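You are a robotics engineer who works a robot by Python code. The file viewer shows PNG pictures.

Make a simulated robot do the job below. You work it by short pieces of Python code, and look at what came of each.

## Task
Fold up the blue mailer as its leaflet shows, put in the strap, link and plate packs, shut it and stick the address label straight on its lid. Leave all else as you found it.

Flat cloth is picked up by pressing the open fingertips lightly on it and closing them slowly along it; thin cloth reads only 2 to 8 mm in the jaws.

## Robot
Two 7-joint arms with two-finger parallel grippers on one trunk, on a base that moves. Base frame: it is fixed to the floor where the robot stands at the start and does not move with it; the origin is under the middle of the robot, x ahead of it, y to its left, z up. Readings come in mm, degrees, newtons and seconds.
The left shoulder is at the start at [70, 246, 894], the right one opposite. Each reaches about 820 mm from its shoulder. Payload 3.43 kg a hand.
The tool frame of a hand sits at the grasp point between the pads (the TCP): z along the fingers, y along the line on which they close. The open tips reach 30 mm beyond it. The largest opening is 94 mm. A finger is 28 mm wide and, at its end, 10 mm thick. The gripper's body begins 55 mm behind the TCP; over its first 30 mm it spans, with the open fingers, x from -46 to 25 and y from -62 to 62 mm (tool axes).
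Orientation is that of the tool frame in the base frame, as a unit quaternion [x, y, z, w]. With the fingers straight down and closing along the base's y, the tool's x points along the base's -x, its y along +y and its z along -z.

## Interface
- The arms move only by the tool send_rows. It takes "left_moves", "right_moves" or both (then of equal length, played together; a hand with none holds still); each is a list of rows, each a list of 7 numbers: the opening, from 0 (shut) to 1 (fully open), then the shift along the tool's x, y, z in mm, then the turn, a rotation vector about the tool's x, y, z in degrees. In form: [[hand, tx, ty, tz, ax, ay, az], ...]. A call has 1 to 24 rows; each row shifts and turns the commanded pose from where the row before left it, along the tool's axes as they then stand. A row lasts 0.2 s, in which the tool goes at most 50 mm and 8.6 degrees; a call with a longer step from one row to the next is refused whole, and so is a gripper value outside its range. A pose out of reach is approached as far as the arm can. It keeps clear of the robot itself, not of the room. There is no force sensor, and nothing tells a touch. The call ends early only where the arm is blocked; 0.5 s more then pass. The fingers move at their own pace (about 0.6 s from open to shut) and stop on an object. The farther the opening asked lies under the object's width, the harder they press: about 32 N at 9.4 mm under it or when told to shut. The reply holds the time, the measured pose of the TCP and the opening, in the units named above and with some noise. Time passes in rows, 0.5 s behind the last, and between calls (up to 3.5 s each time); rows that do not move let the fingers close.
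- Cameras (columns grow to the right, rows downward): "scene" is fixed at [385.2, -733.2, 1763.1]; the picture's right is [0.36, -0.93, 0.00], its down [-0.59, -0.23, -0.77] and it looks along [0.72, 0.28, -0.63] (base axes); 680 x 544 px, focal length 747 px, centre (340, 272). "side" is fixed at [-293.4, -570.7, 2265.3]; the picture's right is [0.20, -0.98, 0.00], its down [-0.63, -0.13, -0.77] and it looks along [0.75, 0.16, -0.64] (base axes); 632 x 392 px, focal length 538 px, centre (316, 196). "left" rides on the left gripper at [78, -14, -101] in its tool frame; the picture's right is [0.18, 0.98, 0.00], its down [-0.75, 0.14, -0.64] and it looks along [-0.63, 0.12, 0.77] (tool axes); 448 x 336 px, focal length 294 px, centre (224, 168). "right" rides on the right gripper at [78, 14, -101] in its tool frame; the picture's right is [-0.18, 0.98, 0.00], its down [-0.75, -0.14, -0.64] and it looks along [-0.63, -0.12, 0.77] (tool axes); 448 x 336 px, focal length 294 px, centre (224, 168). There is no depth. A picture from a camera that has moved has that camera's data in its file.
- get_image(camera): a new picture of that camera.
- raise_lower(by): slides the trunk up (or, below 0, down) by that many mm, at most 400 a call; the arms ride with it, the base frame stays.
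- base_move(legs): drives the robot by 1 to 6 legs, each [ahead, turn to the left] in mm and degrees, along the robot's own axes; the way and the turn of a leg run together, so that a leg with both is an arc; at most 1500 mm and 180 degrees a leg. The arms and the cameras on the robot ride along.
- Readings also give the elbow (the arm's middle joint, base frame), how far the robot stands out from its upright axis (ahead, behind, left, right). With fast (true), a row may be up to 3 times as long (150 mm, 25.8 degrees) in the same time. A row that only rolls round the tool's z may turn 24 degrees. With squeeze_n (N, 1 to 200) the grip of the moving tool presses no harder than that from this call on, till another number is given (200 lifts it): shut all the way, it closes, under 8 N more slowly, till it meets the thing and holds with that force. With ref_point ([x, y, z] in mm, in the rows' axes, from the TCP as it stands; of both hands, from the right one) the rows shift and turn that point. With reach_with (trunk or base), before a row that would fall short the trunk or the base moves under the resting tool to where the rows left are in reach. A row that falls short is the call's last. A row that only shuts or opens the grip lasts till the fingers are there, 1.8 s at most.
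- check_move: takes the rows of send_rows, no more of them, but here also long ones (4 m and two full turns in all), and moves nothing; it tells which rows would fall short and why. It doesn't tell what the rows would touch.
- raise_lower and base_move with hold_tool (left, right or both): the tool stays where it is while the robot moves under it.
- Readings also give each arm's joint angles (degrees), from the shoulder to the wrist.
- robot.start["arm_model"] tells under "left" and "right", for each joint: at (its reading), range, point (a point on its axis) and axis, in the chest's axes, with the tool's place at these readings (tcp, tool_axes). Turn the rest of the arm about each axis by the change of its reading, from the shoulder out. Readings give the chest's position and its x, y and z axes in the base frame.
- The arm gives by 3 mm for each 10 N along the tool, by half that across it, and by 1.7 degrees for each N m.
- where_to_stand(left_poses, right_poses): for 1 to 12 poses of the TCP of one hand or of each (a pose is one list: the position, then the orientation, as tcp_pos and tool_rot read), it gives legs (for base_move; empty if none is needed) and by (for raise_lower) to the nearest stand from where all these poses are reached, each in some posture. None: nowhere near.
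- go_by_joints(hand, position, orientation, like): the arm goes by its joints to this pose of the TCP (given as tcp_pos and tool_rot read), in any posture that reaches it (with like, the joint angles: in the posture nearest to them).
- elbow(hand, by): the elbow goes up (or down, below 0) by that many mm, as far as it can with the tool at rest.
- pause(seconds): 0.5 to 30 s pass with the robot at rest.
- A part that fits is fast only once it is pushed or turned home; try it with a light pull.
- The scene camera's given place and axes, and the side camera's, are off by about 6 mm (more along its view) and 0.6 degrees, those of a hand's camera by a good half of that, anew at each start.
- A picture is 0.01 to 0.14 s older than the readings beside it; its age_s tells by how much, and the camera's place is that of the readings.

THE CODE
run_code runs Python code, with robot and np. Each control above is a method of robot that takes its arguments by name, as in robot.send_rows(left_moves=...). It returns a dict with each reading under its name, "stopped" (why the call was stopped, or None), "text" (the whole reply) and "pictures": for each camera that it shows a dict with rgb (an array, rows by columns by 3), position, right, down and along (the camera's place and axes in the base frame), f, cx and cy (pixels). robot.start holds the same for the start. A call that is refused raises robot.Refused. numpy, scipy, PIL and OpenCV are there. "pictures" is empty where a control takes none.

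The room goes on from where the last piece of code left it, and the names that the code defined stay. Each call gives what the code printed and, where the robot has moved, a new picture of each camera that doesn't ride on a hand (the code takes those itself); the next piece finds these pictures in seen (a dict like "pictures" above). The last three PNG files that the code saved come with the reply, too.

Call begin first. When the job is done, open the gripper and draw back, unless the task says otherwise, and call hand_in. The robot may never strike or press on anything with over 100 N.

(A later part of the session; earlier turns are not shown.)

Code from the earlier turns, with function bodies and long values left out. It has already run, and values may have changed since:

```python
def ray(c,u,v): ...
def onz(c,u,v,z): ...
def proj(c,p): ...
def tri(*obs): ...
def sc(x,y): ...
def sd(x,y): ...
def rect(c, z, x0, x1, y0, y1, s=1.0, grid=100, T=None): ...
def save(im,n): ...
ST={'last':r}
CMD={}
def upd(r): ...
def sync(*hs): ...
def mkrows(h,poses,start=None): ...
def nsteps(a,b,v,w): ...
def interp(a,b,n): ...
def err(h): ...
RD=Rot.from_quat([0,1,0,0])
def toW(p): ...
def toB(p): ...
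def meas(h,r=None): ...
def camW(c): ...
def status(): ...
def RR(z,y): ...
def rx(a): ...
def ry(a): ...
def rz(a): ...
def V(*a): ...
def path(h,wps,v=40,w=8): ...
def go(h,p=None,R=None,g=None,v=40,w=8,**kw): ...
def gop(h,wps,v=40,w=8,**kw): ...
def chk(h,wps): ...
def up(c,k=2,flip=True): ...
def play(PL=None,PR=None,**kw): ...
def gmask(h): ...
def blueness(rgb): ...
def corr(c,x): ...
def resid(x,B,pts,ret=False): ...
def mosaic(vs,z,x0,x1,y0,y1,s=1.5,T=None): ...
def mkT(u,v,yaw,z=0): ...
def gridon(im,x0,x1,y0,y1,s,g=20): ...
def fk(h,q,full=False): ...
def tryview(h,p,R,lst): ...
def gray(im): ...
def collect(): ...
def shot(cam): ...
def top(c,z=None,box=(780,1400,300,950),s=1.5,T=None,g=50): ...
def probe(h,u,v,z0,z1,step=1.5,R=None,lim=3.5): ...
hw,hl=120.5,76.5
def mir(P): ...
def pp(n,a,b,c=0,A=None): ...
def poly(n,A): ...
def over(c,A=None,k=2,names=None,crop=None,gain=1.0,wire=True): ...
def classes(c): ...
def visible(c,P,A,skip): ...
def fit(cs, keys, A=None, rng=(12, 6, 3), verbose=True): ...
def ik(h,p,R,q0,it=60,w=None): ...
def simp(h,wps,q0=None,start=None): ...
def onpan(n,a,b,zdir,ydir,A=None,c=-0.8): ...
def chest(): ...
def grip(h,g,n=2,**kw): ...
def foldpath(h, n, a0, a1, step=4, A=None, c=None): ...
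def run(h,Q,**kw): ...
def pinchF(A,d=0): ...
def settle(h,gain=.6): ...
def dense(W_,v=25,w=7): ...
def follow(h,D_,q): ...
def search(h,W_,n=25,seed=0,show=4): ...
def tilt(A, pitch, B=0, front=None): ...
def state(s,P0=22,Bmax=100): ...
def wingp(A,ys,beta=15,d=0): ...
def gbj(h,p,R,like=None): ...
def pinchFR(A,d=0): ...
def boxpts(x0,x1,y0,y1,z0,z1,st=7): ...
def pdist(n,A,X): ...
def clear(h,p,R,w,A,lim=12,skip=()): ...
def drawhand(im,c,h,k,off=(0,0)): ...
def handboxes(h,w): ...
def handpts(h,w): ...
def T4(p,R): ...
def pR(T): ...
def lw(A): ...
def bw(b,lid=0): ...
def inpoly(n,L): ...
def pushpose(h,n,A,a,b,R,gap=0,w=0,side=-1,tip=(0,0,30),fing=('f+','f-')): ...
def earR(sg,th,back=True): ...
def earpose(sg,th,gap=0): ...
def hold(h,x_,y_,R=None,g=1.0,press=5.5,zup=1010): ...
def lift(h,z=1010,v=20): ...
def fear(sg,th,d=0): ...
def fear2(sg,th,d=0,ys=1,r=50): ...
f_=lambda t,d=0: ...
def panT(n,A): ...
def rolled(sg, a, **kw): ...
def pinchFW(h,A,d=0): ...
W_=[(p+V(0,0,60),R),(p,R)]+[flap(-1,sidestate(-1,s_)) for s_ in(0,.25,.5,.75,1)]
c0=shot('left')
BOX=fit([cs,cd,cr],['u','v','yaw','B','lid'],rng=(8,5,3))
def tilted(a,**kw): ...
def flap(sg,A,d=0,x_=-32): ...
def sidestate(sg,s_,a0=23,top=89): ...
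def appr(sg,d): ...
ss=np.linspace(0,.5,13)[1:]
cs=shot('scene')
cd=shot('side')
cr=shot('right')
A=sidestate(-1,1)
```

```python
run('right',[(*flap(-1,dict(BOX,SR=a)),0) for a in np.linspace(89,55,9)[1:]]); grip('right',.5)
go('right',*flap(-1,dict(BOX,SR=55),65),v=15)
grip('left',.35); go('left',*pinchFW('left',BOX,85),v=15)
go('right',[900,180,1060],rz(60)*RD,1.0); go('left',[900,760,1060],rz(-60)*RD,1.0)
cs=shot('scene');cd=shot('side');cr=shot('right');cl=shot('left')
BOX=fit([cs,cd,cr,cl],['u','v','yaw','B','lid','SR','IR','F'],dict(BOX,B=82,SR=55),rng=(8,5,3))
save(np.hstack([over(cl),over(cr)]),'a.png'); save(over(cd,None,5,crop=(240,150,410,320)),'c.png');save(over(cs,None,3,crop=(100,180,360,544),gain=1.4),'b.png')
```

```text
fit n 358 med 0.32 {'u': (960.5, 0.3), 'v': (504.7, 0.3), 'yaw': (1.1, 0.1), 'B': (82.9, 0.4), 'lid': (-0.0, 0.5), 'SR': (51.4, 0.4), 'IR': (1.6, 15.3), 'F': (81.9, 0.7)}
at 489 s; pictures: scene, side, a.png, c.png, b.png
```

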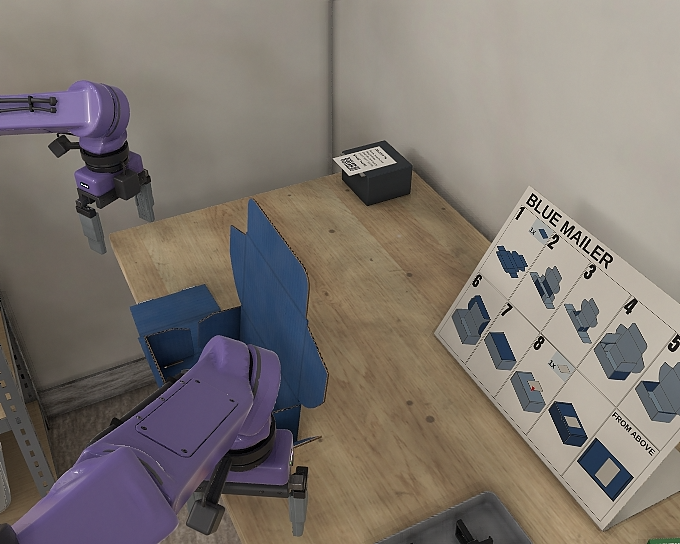

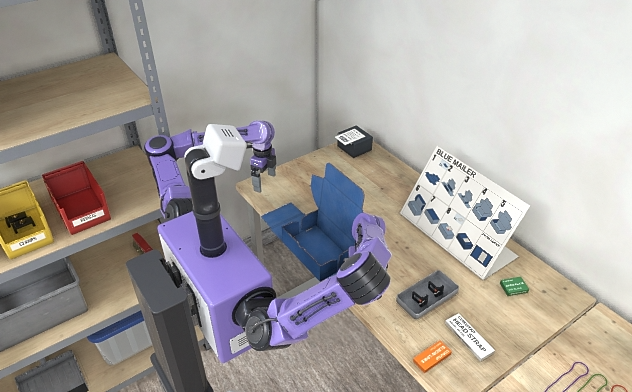

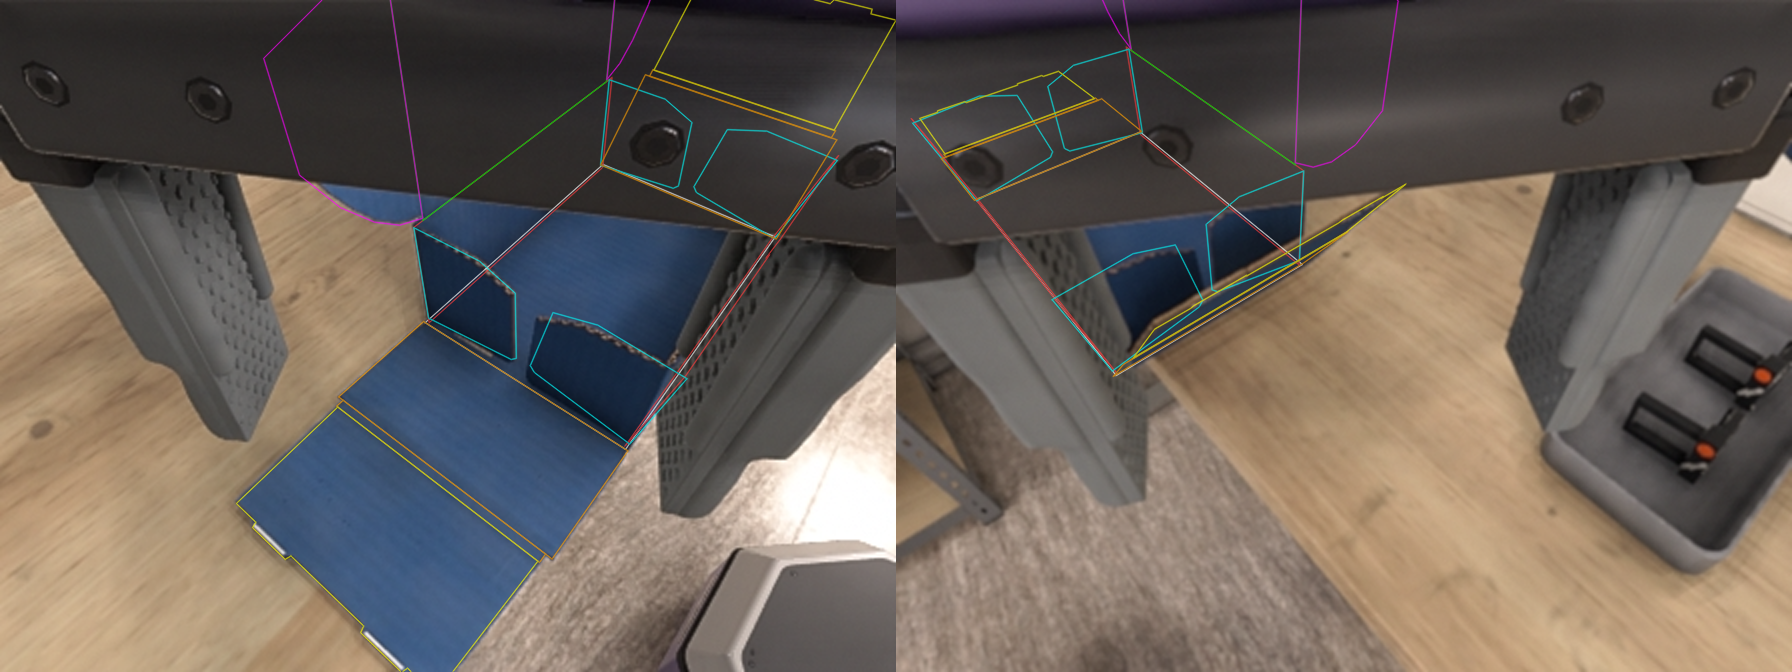

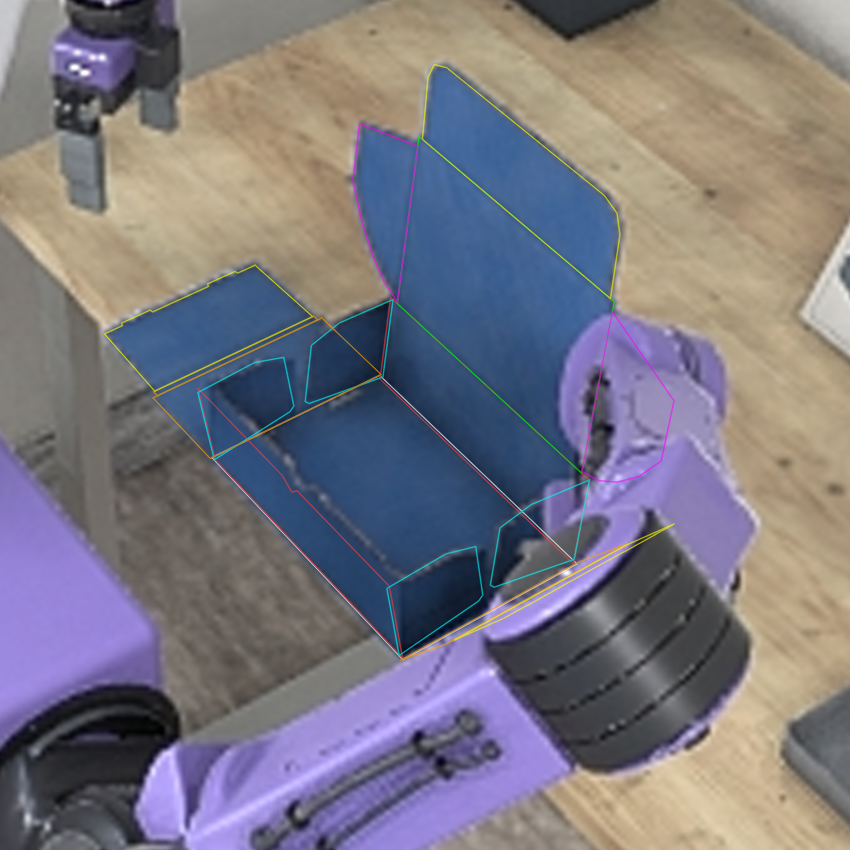

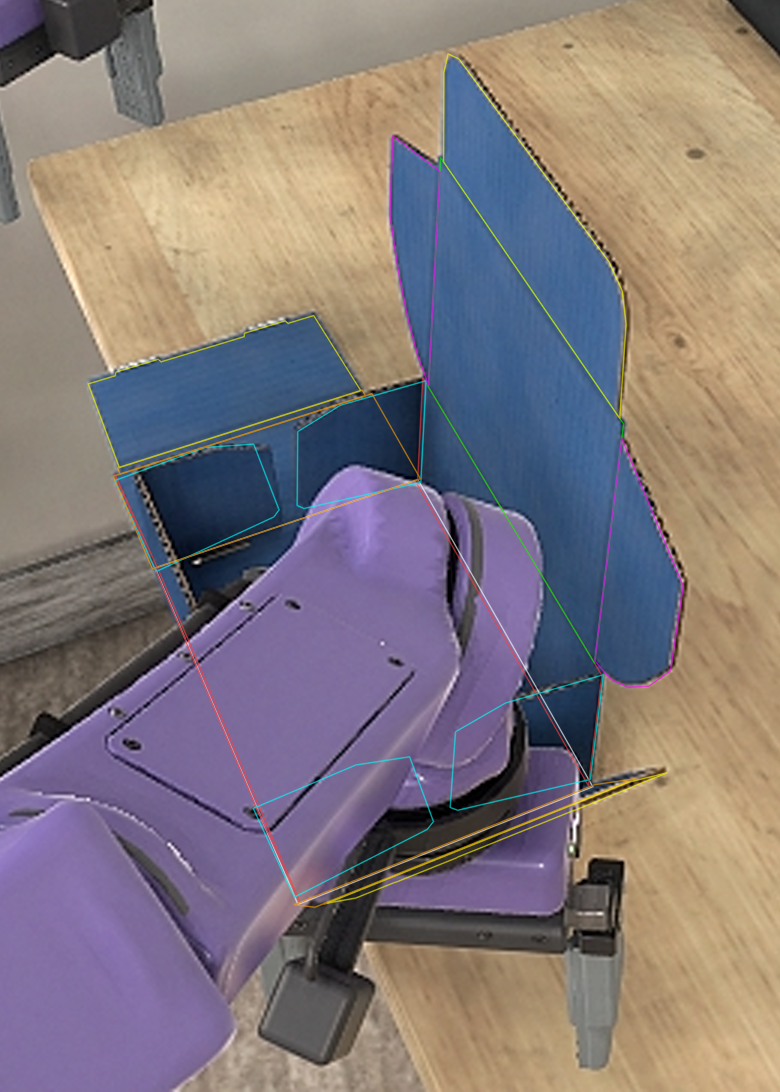

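```python
BOX.update(F=89.5,IR=0,SR=52)
BOX=fit([cs,cd,cr,cl],['u','v','yaw','B','lid'],rng=(3,2))
print(pinchFW('right',BOX)[1].apply([1,0,0]),flap(1,BOX)[1].apply([1,0,0]))
for d in(60,0): print(appr(1,d)[0],clear('left',*appr(1,d),66,tilted(23),15))
for s_ in(0,.25,.5,1):
    A=sidestate(1,s_); print(s_,flap(1,A)[0],clear('left',*flap(1,A),7,A,15,skip=('IL',)),clear('right',*pinchFW('right',A),7,A,15,skip=('F',)))
W_=[(appr(1,70)[0]+V(0,0,60),appr(1,70)[1]),appr(1,60),appr(1,0)]+[flap(1,sidestate(1,s_)) for s_ in(0,.25,.5,.75,1)]
print(chk('left',W_)['text']); simp('left',W_)
print(chk('right',[(pinchFW('right',BOX,85)),pinchFW('right',BOX),pinchFW('right',tilted(23))])['text']); status()
```

```text
fit n 345 med 0.32 {'u': (960.5, 0.3), 'v': (504.7, 0.2), 'yaw': (1.1, 0.1), 'B': (82.9, 0.4), 'lid': (-0.0, 0.5)}
[ 0. -1.  0.] [-1. -0.  0.]
[942.5 831.7 922.9] {}
[938.7 772.9 911.4] {'f+:table': 11, 'f+:IL': 11, 'body:table': 14}
0 [943.8 773.  923.4] {} {}
0.25 [941.3 754.4 950.6] {} {}
0.5 [924.4 720.9 968.8] {} {}
1 [ 926.2  627.2 1003.4] {} {}
left hand would fall short: row 1, 2, 3 (row 1: joint 6 at its end (1 is at the shoulder); short by 20.0 mm and 16.0 degrees; another posture of the arm reaches the last pose; with reach_with the robot looks for a place from which the rows are in reach)
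[943, 842, 985] q [73, 58, 76, 25, 74, -164, 70] e 0.116 elb [702, 813, 1132]
[942, 832, 923] q [64, 51, 76, 16, 74, -164, 62] e 0.112 elb [714, 790, 1096]
[939, 773, 911] q [69, 56, 66, 36, 55, -138, 36] e 0.05 elb [702, 808, 1116]
[944, 773, 923] q [71, 57, 66, 37, 55, -138, 38] e 0.001 elb [702, 810, 1122]
[941, 754, 951] q [92, 70, 60, 65, 15, -107, 19] e 0.0 elb [659, 846, 1182]
[924, 721, 969] q [106, 83, 60, 93, -23, -86, 24] e 0.0 elb [597, 867, 1195]
[925, 677, 994] q [113, 79, 62, 107, -43, -89, 50] e 0.0 elb [613, 863, 1210]
[926, 627, 1003] q [117, 66, 60, 113, -53, -96, 74] e 0.0 elb [666, 838, 1242]
every row is in reach
left [ 898.9  759.3 1058.2] w 94.0 err [-1.1 -0.7 -1.8] [-0.2  0.1  0. ] q [156, 82, 30, 110, -44, -113, 1] elb [ 582.7  865.9 1233.4]
right [ 900.   179.8 1061.3] w 93.8 err [-0.  -0.2  1.3] [-0.2 -0.1 -0.1] q [147, 31, 37, 116, -30, -72, 12] elb [ 695.3  -43.3 1392.4]
base [466.2 334.6] -0.2 chest [ 463.8  336.7 1192.1] t 489.2
at 489 s; pictures: scene, side
```

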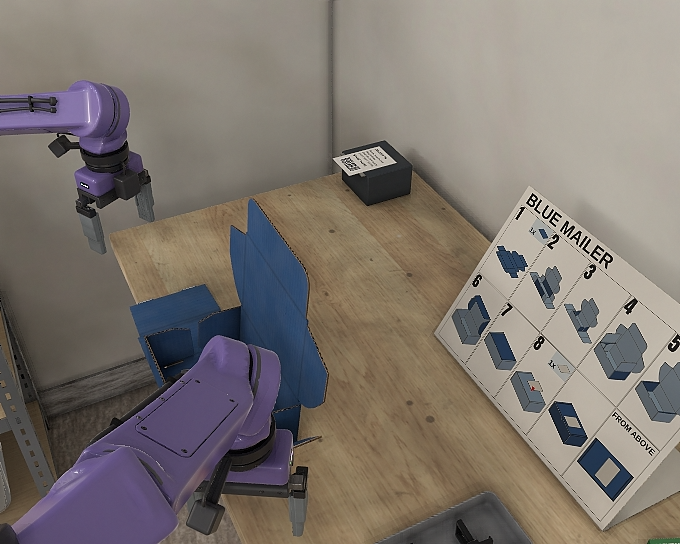

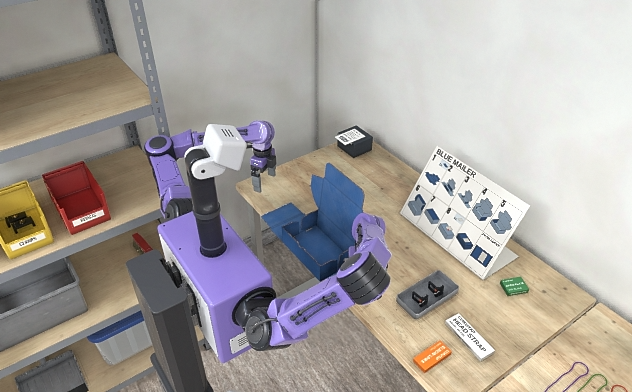

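```python
go('right',*pinchFW('right',BOX,95),.4); settle('right'); go('right',*pinchFW('right',BOX),v=14); print(grip('right',0),err('right'))
BOX.update(u=958,v=428,yaw=0); go('right',*pinchFW('right',BOX),v=10)
cs=shot('scene');cd=shot('side');cl=shot('left'); BOX=fit([cs,cd,cl],['u','v','yaw','B'],rng=(6,3))
W_=[(appr(1,70)[0]+V(0,0,60),appr(1,70)[1],.7),appr(1,60),appr(1,0)]+[flap(1,sidestate(1,s_)) for s_ in(0,.25,.5,.75,1)]
x_=chk('left',W_)['text'];print(x_); simp('left',W_)
if 'short' not in x_:
    go('left',*W_[0],v=25,w=7)
    d0=CMD['right'][0]-pinchFW('right',BOX)[0]; print(d0)
    run('right',[(pinchFW('right',tilted(a))[0]+d0*[1,1,0],pinchFW('right',tilted(a))[1],0) for a in np.linspace(0,23,9)[1:]]); print(err('right'))
    go('left',*appr(1,60),v=12); settle('left')
    cs=shot('scene');cd=shot('side');cl=shot('left'); A=tilted(23)
    save(over(cl,A),'a.png'); save(over(cd,A,5,crop=(240,150,410,320)),'c.png'); status()
```

```text
7.1 (array([ 0.7,  0.9, -0.2]), array([ 0. , -0.3, -0.2]))
fit n 342 med 0.31 {'u': (960.8, 0.3), 'v': (430.4, 0.3), 'yaw': (0.4, 0.1), 'B': (83.3, 0.1)}
every row is in reach
[948, 767, 985] q [96, 59, 36, 50, 63, -133, 34] e 0.0 elb [700, 822, 1186]
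[947, 758, 923] q [83, 53, 38, 41, 69, -135, 29] e 0.0 elb [720, 803, 1146]
[942, 699, 911] q [92, 54, 32, 59, 58, -115, 14] e 0.0 elb [719, 808, 1172]
[947, 699, 923] q [93, 54, 32, 59, 57, -115, 16] e 0.001 elb [718, 809, 1178]
[945, 680, 951] q [119, 57, 19, 78, 30, -90, 2] e 0.0 elb [695, 820, 1248]
[927, 647, 969] q [144, 54, 4, 102, 4, -60, -1] e 0.0 elb [660, 816, 1314]
[928, 603, 994] q [150, 32, 3, 111, -2, -49, 12] e 0.0 elb [682, 736, 1392]
[928, 553, 1003] q [151, 7, 8, 113, -3, -46, 28] e 0.0 elb [698, 616, 1431]
[-3.2 -1.9  0. ]
(array([ 1.5,  2.2, -0.7]), array([ 0.2, -0.3,  0.1]))
left [946.9 757.7 922.3] w 66.1 err [-0.   0.1 -0.6] [-0.1 -0.   0.2] q [83, 53, 38, 41, 69, -135, 29] elb [ 719.1  802.  1145. ]
right [917.8 380.3 968.2] w 7.1 err [ 1.1  2.1 -0.4] [-0.1 -0.3  0.1] q [109, -2, 55, 72, -11, -93, -9] elb [ 812.9  126.3 1267.8]
base [466.2 334.6] -0.2 chest [ 464.8  337.  1192. ] t 504.4
at 504 s; pictures: scene, side, a.png, c.png
```

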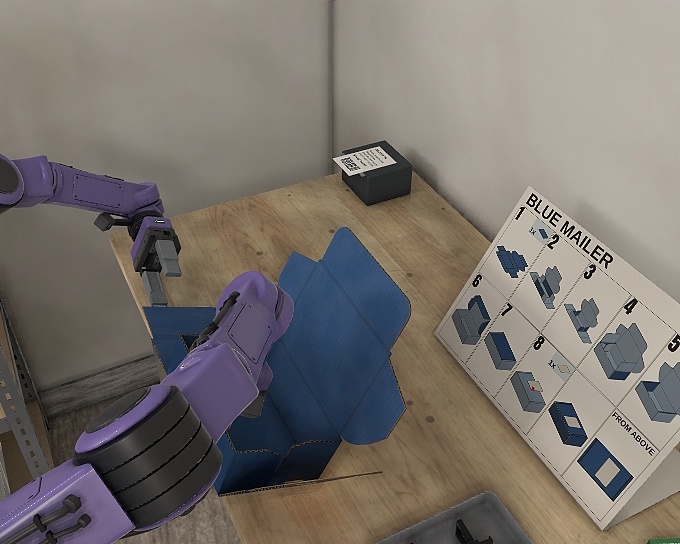

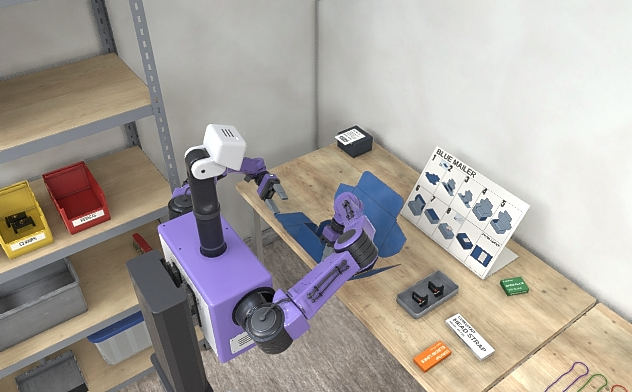

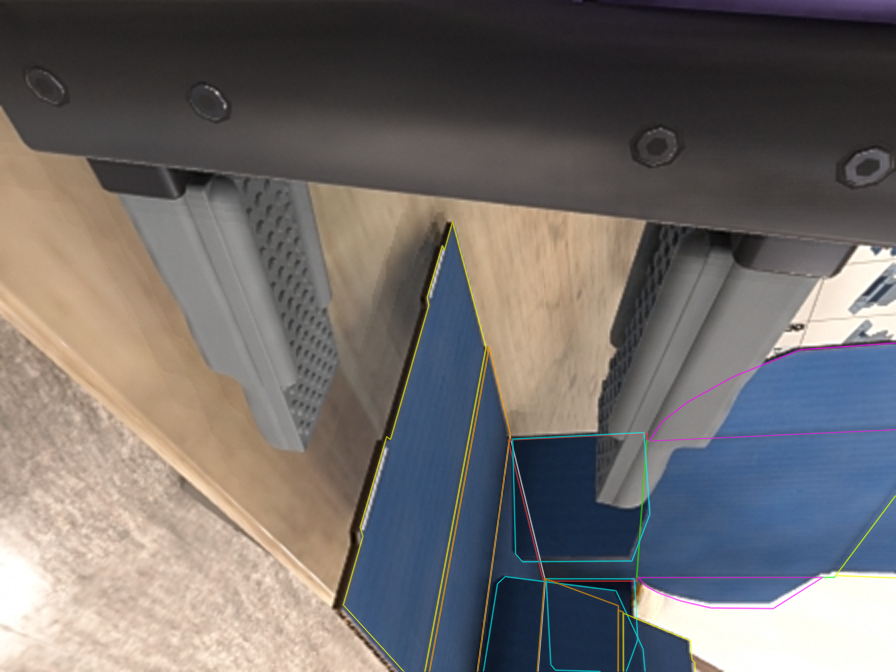

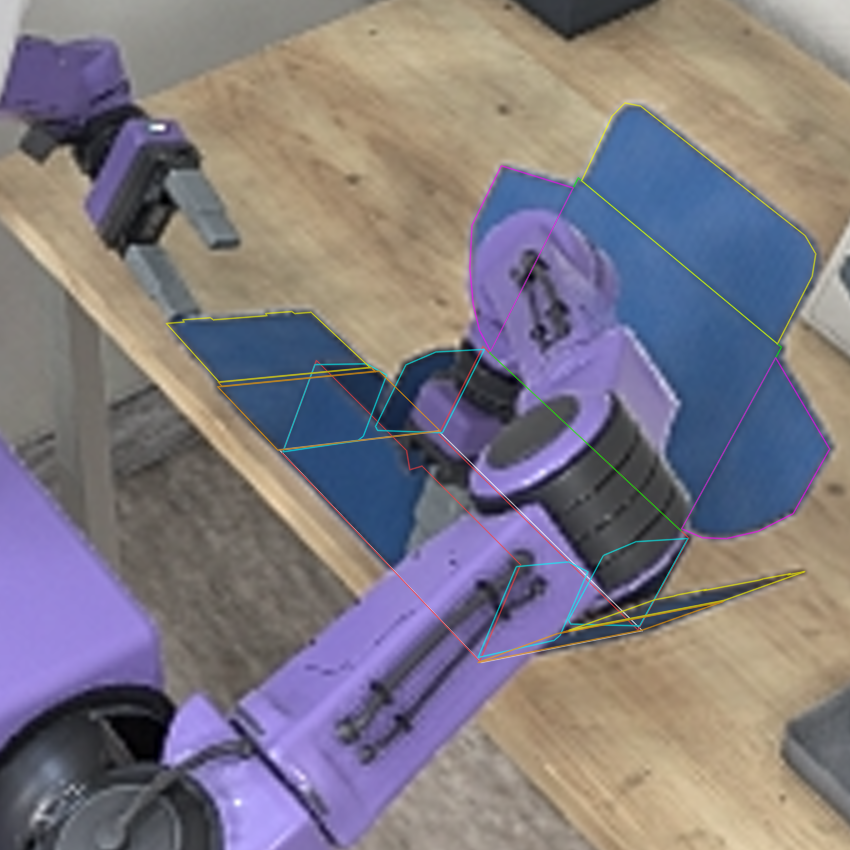

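```python
go('left',*appr(1,0),v=12); go('left',*flap(1,sidestate(1,0)),v=6); print(grip('left',0),err('left'))
ss=np.linspace(0,.5,13)[1:]
play(PR=[(pinchFW('right',sidestate(1,s_))[0]+d0*[1,1,0],pinchFW('right',sidestate(1,s_))[1],0) for s_ in ss],PL=[(*flap(1,sidestate(1,s_)),0) for s_ in ss]); print(err('left'),err('right'))
run('left',[(*flap(1,sidestate(1,s_)),0) for s_ in np.linspace(.5,1,13)[1:]]); status()
A=sidestate(1,1); i1=over(shot('left'),A,1.5); i2=over(shot('right'),A,1.5)
run('left',[(*flap(1,dict(BOX,SL=a)),0) for a in np.linspace(89,54,9)[1:]]); grip('left',.5)
go('left',*flap(1,dict(BOX,SL=54),65),v=15)
grip('right',.35); go('right',*pinchFW('right',BOX,95),v=15)
go('left',[930,660,1080],rz(-60)*RD,1.0); go('right',[930,200,1080],rz(60)*RD,1.0)
cs=shot('scene');cd=shot('side');cr=shot('right');cl=shot('left')
BOX=fit([cs,cd,cr,cl],['u','v','yaw','B','lid','SR','SL'],dict(BOX,SL=52),rng=(8,5,3))
save(np.vstack([np.hstack([i1,i2]),np.hstack([over(cl,None,1.5),over(cr,None,1.5)])]),'a.png'); save(over(cd,None,5,crop=(240,150,410,320)),'c.png')
```

```text
6.7 (array([-0.1,  0.8, -0. ]), array([0.1, 0.2, 0. ]))
(array([-0.2, -0.1, -0. ]), array([0.1, 0.1, 0.1])) (array([ 0.5,  0.7, -0.8]), array([ 0.1, -0.2, -0.2]))
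left [ 927.5  553.6 1005.7] w 6.8 err [-0.5  0.3  2.3] [ 0.1 -0.1  0.1] q [152, 7, 8, 113, -2, -46, 27] elb [ 697.1  614.3 1435.1]
right [881.5 378.7 912.7] w 7.1 err [ 0.5  0.7 -0.7] [ 0.2 -0.2 -0.1] q [119, -4, 47, 97, -43, -55, 1] elb [ 794.9  132.2 1315.1]
base [466.2 334.6] -0.2 chest [ 463.8  336.5 1193.1] t 513.9
fit n 358 med 0.32 {'u': (960.1, 0.2), 'v': (428.5, 0.3), 'yaw': (0.5, 0.1), 'B': (82.0, 0.4), 'lid': (0.7, 0.6), 'SR': (52.8, 0.1), 'SL': (52.2, 0.2)}
at 526 s; pictures: scene, side, a.png, c.png
```

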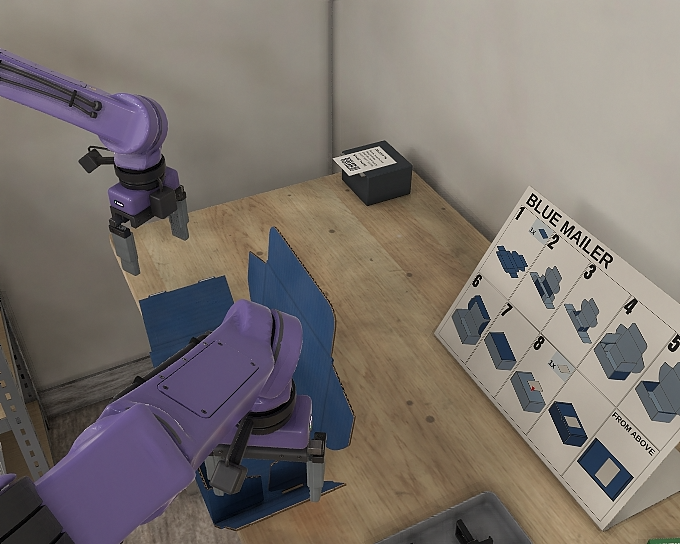

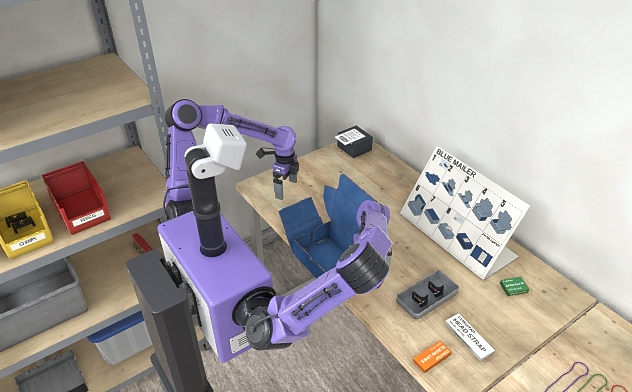

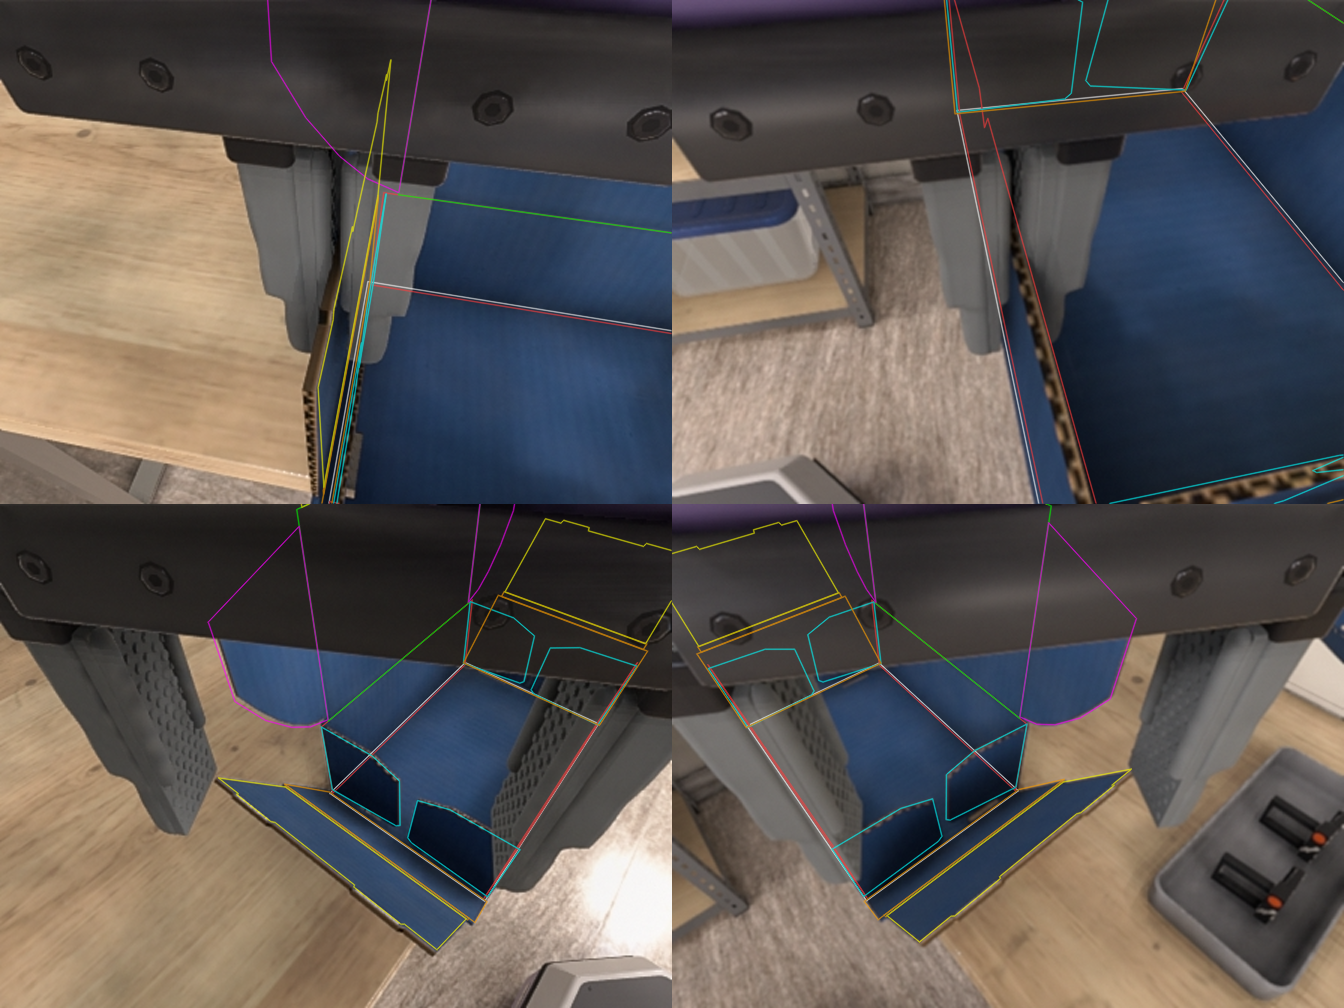

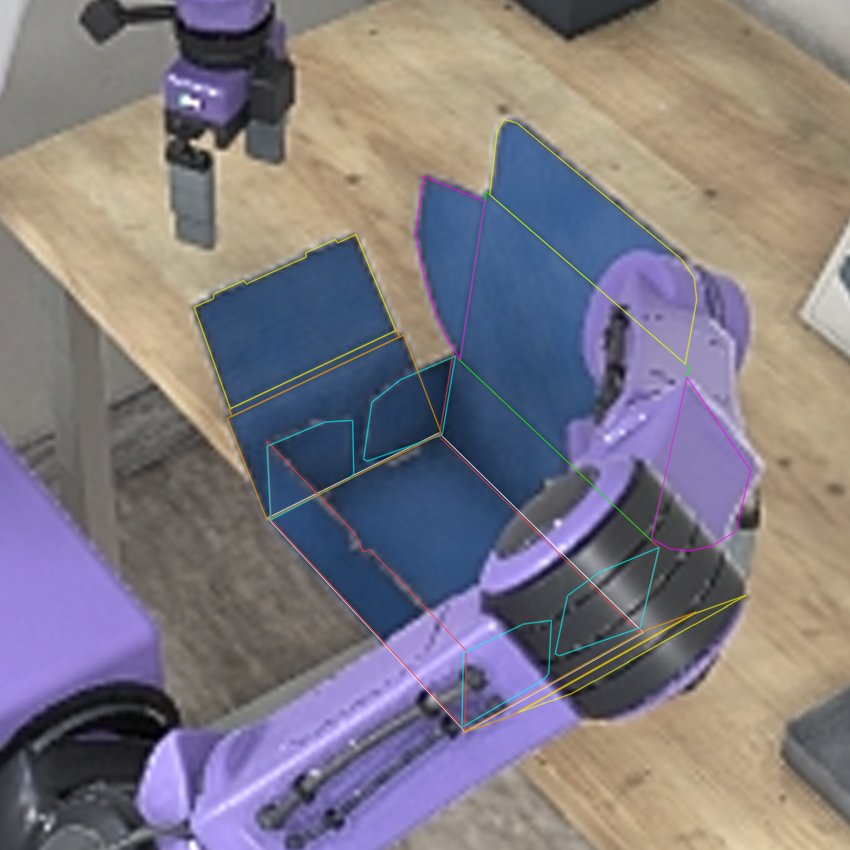

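```python
def sideA(sg,S_,rho):
    n='L' if sg>0 else 'R'; return dict(BOX,**{'S'+n:S_,'P'+n:rho/2,'I'+n:rho/2})
WO=67.
def rollAB(sg,S_,rho,gap=0,r=57):
    h='left' if sg>0 else 'right'; n='IL' if sg>0 else 'IR'
    lean=max(0,(90-S_-rho)+20); R=rz(BOX['yaw'])*rx(-sg*lean)*RD
    tipy=np.interp(rho,[0,60,90],[10,8,0])
    p,R=pushpose(h,n,sideA(sg,S_,rho),0,sg*(206+r),R,gap,WO,tip=(0,-sg*(WO/2+tipy),30),fing=('f-' if sg>0 else 'f+',))
    return p,R,WO/94
def rollC(sg,phi,r,gapo=5):
    n='IL' if sg>0 else 'IR'; A=sideA(sg,90,90+phi); Tb=panT('base',A)
    q=(np.linalg.inv(Tb)@np.r_[pp(n,0,sg*(206+r),-2.8,A),1])[:3]; yo=121.9+gapo; yi=sg*q[1]
    return (Tb@V(0,sg*(yo+yi)/2,q[2]+30,1))[:3],rz(BOX['yaw'])*RD,(yo-yi)/94
for S_,rho in((52,0),(70,3),(90,8),(90,30),(90,60),(90,90)):
    p,R,g=rollAB(1,S_,rho); print(S_,rho,p,clear('left',p,R,WO,sideA(1,S_,rho),12,skip=('IL',)))
for phi,r in((0,57),(15,57),(30,64),(45,65),(60,66),(70,66),(80,66),(90,66)):
    p,R,g=rollC(1,phi,r); print(phi,p,round(g*94,1),clear('left',p,R,g*94,sideA(1,90,90+phi),4,skip=('IL',)))
hold('right',0,-55,R=rz(90)*RD,g=.85,zup=1040,press=6)
p,R,g=rollAB(1,52,0,12)
W_=[(V(950,720,1080),R,g),(p-R.apply([0,0,50]),R),(p,R)]+[rollAB(1,*a) for a in((52,0),(90,8),(90,30),(90,90))]+[rollC(1,*a) for a in((30,64),(60,66),(90,66))]
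print(chk('left',W_)['text']); simp('left',W_);
```

```text
52 0 [957.9 686.3 942.3] {}
70 3 [958.2 648.9 984.2] {}
90 8 [ 958.7  590.8 1014.4] {}
90 30 [ 958.9  563.5 1017.7] {}
90 60 [959.1 539.5 997.2] {}
90 90 [959.3 521.6 967.2] {'f+:SL': 8, 'f+:PL': 8}
0 [959.3 521.7 967.2] 67.3 {}
15 [959.3 522.3 951.8] 66.2 {}
30 [959.3 521.7 933.9] 67.3 {}
45 [959.2 526.1 919. ] 58.4 {}
60 [959.2 532.4 906.9] 45.9 {}
70 [959.2 537.5 901.3] 35.7 {}
80 [959.1 543.  897.6] 24.7 {}
90 [959.1 548.7 895.9] 13.3 {}
hold right [-0.2  0.1  5.1]
every row is in reach
[950, 720, 1080] q [148, 58, 4, 82, 33, -97, 6] e 0.0 elb [641, 827, 1305]
[957, 738, 961] q [121, 57, 13, 71, 36, -95, -9] e 0.0 elb [689, 821, 1249]
[958, 696, 935] q [118, 55, 14, 76, 35, -85, -14] e 0.0 elb [699, 814, 1247]
[958, 686, 942] q [121, 55, 13, 79, 34, -83, -14] e 0.0 elb [697, 814, 1253]
[959, 591, 1014] q [149, 14, 1, 105, 13, -52, 9] e 0.0 elb [702, 651, 1417]
[959, 563, 1018] q [150, 0, 3, 106, 12, -52, 18] e 0.0 elb [704, 579, 1426]
[959, 522, 967] q [143, -5, 6, 104, 12, -44, 20] e 0.0 elb [731, 553, 1402]
[959, 522, 934] q [138, -6, 6, 103, 11, -40, 18] e 0.0 elb [748, 550, 1384]
[959, 532, 907] q [134, -5, 4, 102, 10, -36, 16] e 0.0 elb [762, 555, 1368]
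[959, 549, 896] q [132, -3, 3, 102, 8, -34, 14] e 0.0 elb [768, 565, 1362]
at 532 s; pictures: scene, side
```

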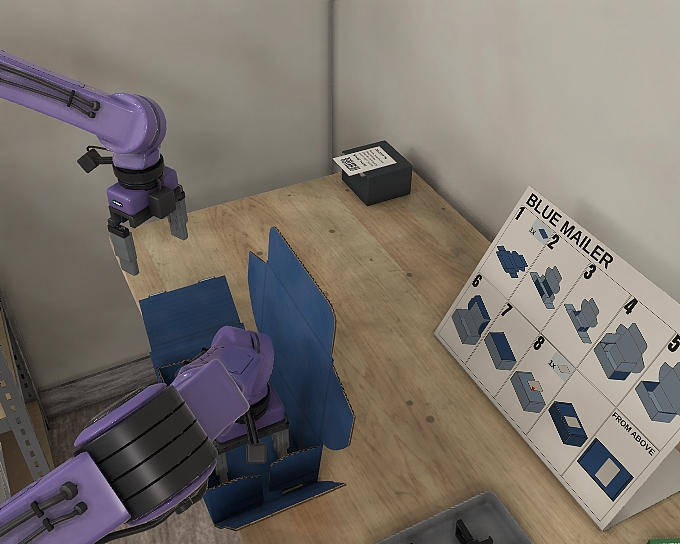

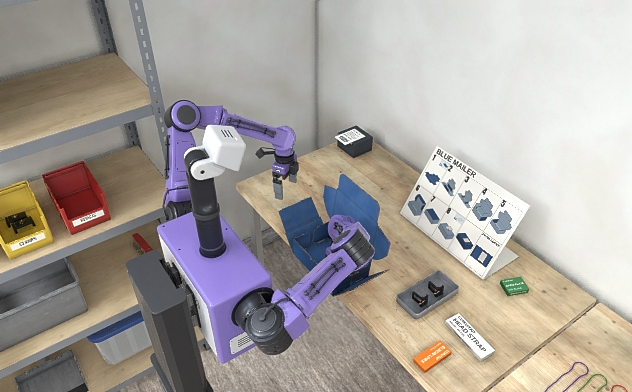

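```python
gop('left',W_[:2],v=25,w=7); settle('left'); go('left',*W_[2][:2],v=10); go('left',*rollAB(1,52,0),v=5)
run('left',[rollAB(1,S_,rho) for S_,rho in zip(np.linspace(52,90,13)[1:],np.linspace(0,8,13)[1:])]+[rollAB(1,90,rho) for rho in np.linspace(8,40,9)[1:]]); print(err('left'))
A=sideA(1,90,40); i1=over(shot('left'),A,1.5); i2=over(shot('right'),A,1.5)
run('left',[rollAB(1,90,rho) for rho in np.linspace(40,90,13)[1:]]); status()
A=sideA(1,90,90); i3=over(shot('left'),A,1.5); i4=over(shot('right'),A,1.5)
save(np.vstack([np.hstack([i1,i2]),np.hstack([i3,i4])]),'a.png'); save(over(shot('side'),A,5,crop=(240,150,410,320)),'c.png')
```

```text
(array([-0. , -0.4, -1.7]), array([-0.1,  0.2, -0.3]))
left [960.1 523.3 967.7] w 66.1 err [0.9 1.8 0.5] [-0.   0.1 -0.2] q [143, -5, 6, 104, 12, -45, 19] elb [ 733.7  554.  1403.8]
right [960.4 373.6 882.4] w 79.6 err [-0.1  0.1  5.1] [ 0. -0.  0.] q [108, -5, 46, 77, -39, -62, -11] elb [ 812.8  136.6 1255.8]
base [466.2 334.6] -0.2 chest [ 463.   336.1 1189.6] t 547.0
at 547 s; pictures: scene, side, a.png, c.png
```

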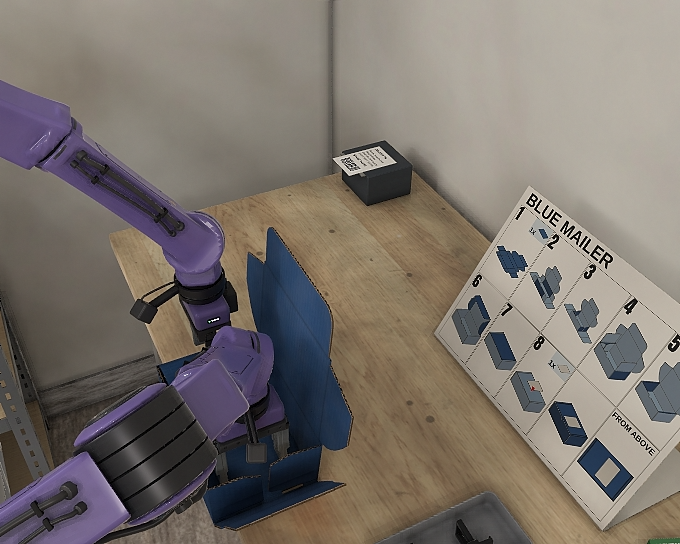

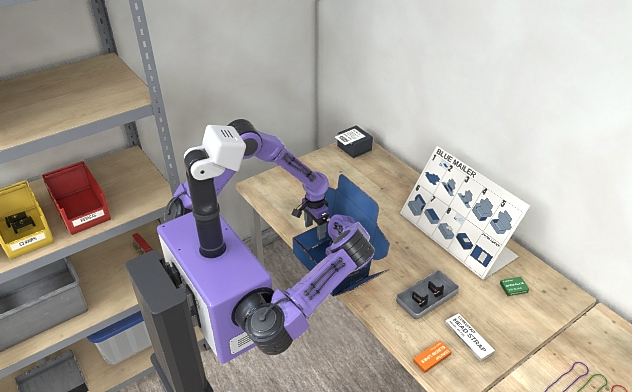

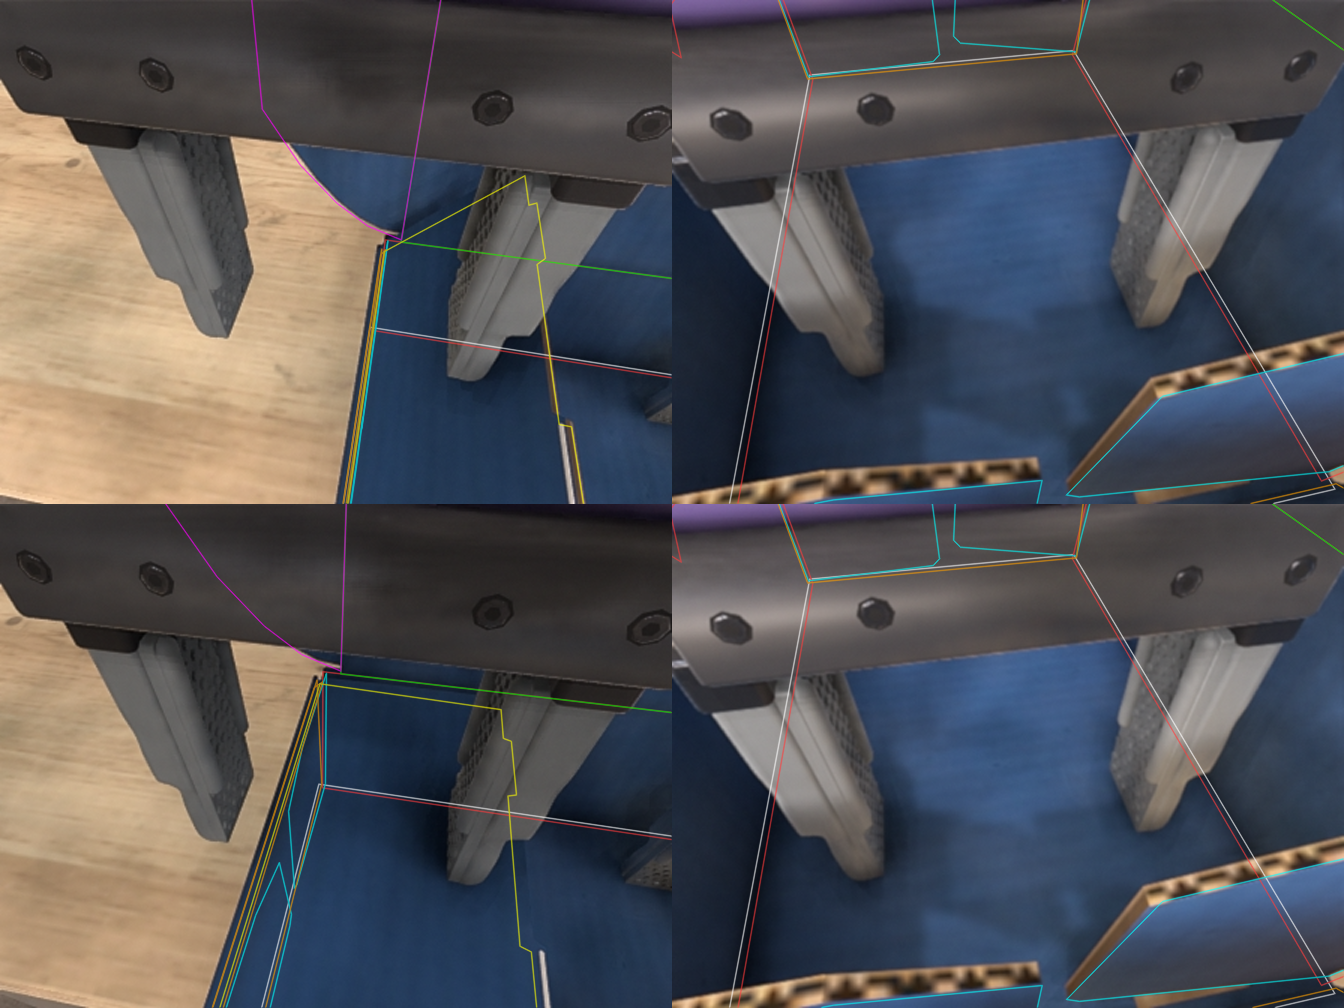

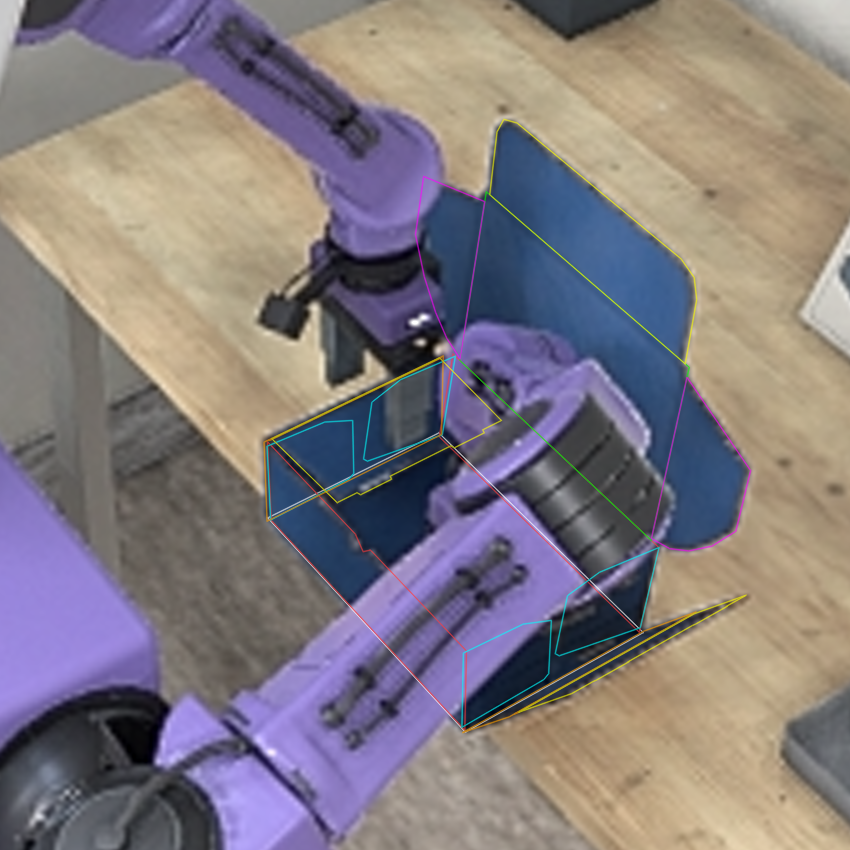

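```python
def rr(phi): return np.interp(phi,[0,15,30,45,60,90],[57,58,64,65,66,66])
p0_,R_,g0=rollC(1,0,57); p1_=rollC(1,30,64)[0]
run('left',[(p0_+(p1_-p0_)*t,R_,WO/94) for t in np.linspace(0,1,10)[1:]]); print(err('left'))
A=sideA(1,90,120); i1=over(shot('left'),A,1.5)
Q=[]
for phi in(37,43,49,54,59,63): Q+=[rollC(1,phi,rr(phi),4)]*2
run('left',Q); print(err('left'),ST['last']['left_grip_width'],Q[-1][2]*94)
A=sideA(1,90,153); i2=over(shot('left'),A,1.5)
save(np.hstack([i1,i2]),'a.png'); save(over(shot('side'),A,5,crop=(240,150,410,320),wire=False,gain=1.3),'c.png')
```

```text
(array([-0.8,  0.2,  0.1]), array([-0. ,  0.1, -0.2]))
(array([-1.1,  0.1, -1.3]), array([-0. ,  0.1, -0.2])) 42.0 41.958816678861
at 552 s; pictures: scene, side, a.png, c.png
```

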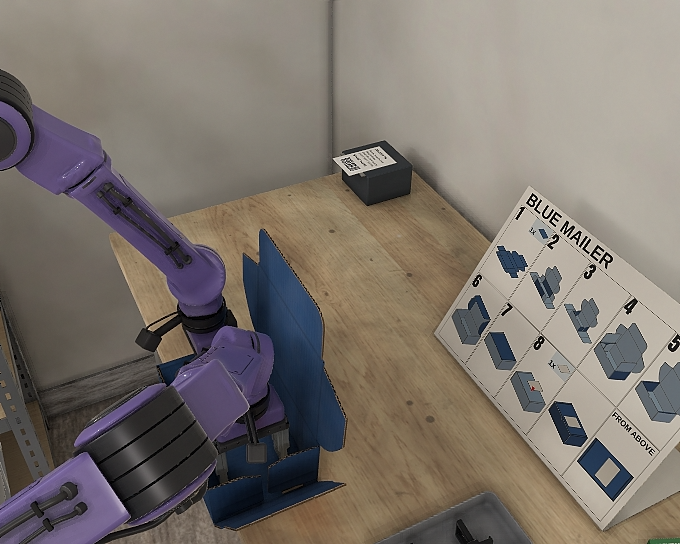

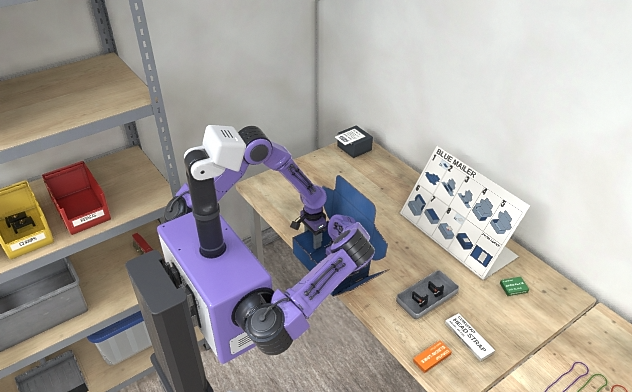

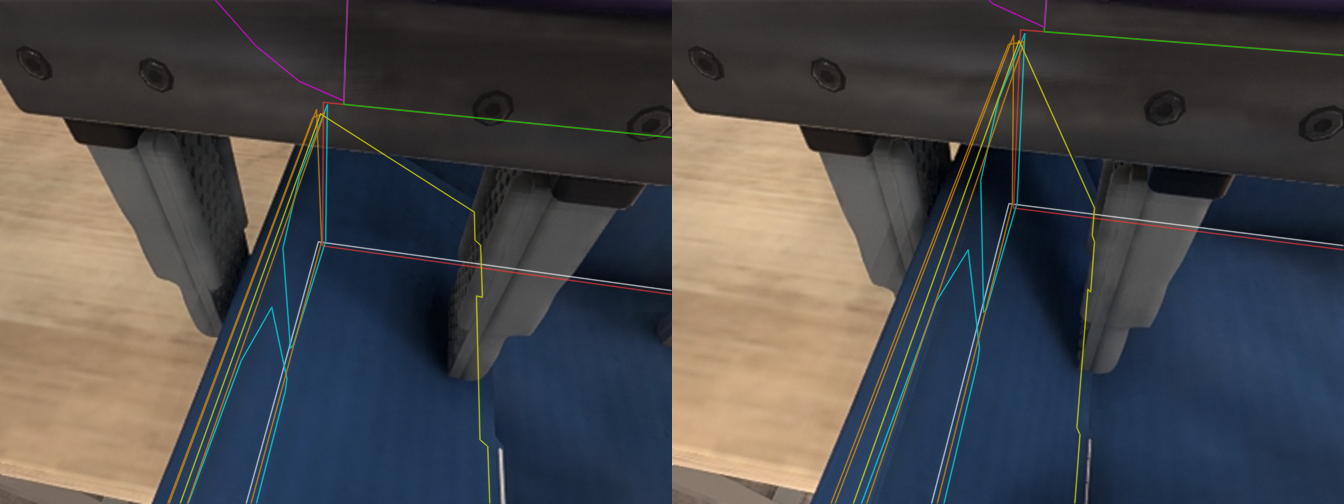

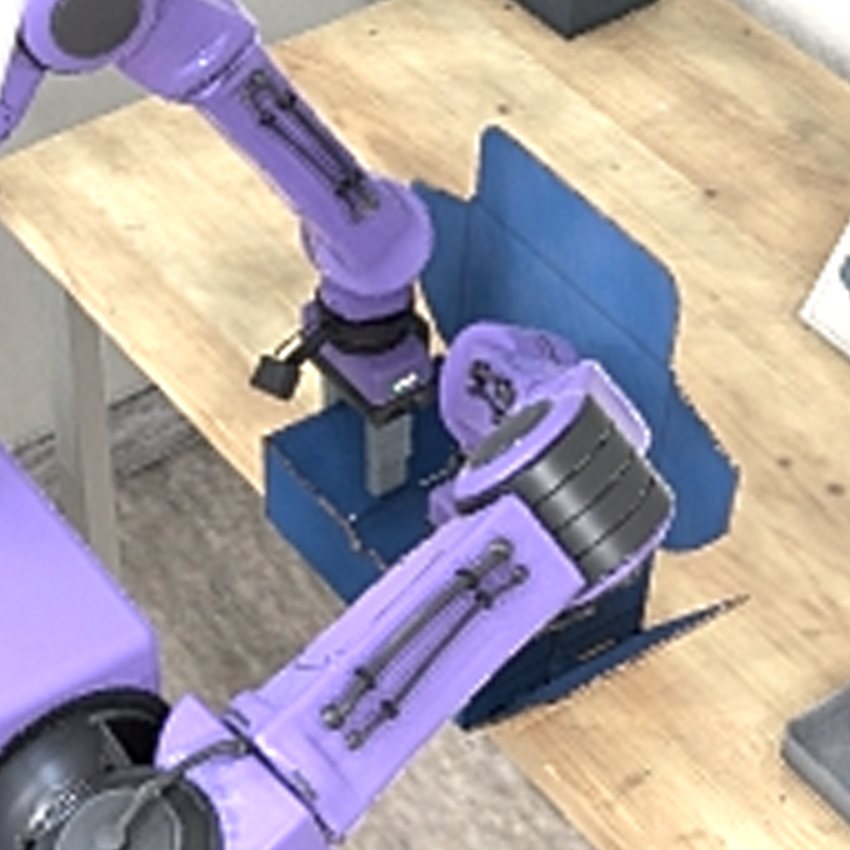

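```python
Q=[]
for phi,gp in((67,3.5),(71,3),(75,2.5),(79,2.2)): Q+=[rollC(1,phi,66,gp)]*2
run('left',Q); print(err('left'),ST['last']['left_grip_width'],Q[-1][2]*94); i1=over(shot('left'),sideA(1,90,169),1.5,wire=False,gain=1.5)
pf=pp('base',0,117.75,42)
run('left',[((Q[-1][0]+pf)/2,R_,18/94)]*2+[(pf,R_,13/94)]*2); print(err('left'),ST['last']['left_grip_width']); i2=over(shot('left'),sideA(1,90,180),1.5,wire=False,gain=1.5)
print(grip('left',0),err('left')); i3=over(shot('left'),sideA(1,90,180),1.5,wire=False,gain=1.5)
grip('left',20/94); i4=over(shot('left'),sideA(1,90,180),1.5,wire=False,gain=1.5)
save(np.vstack([np.hstack([i1,i2]),np.hstack([i3,i4])]),'a.png'); save(over(shot('side'),A,5,crop=(240,150,410,320),wire=False,gain=1.3),'c.png')
```

```text
(array([-1.3, -2.6,  3.4]), array([-1. , -0. , -0.3])) 27.6 23.042350842697886
(array([-1.3, -5.4,  6.4]), array([-2.7,  0. , -0.3])) 20.3
19.3 (array([-1.3, -4.8,  6.4]), array([-2.6,  0.1, -0.3]))
at 557 s; pictures: scene, side, a.png, c.png
```

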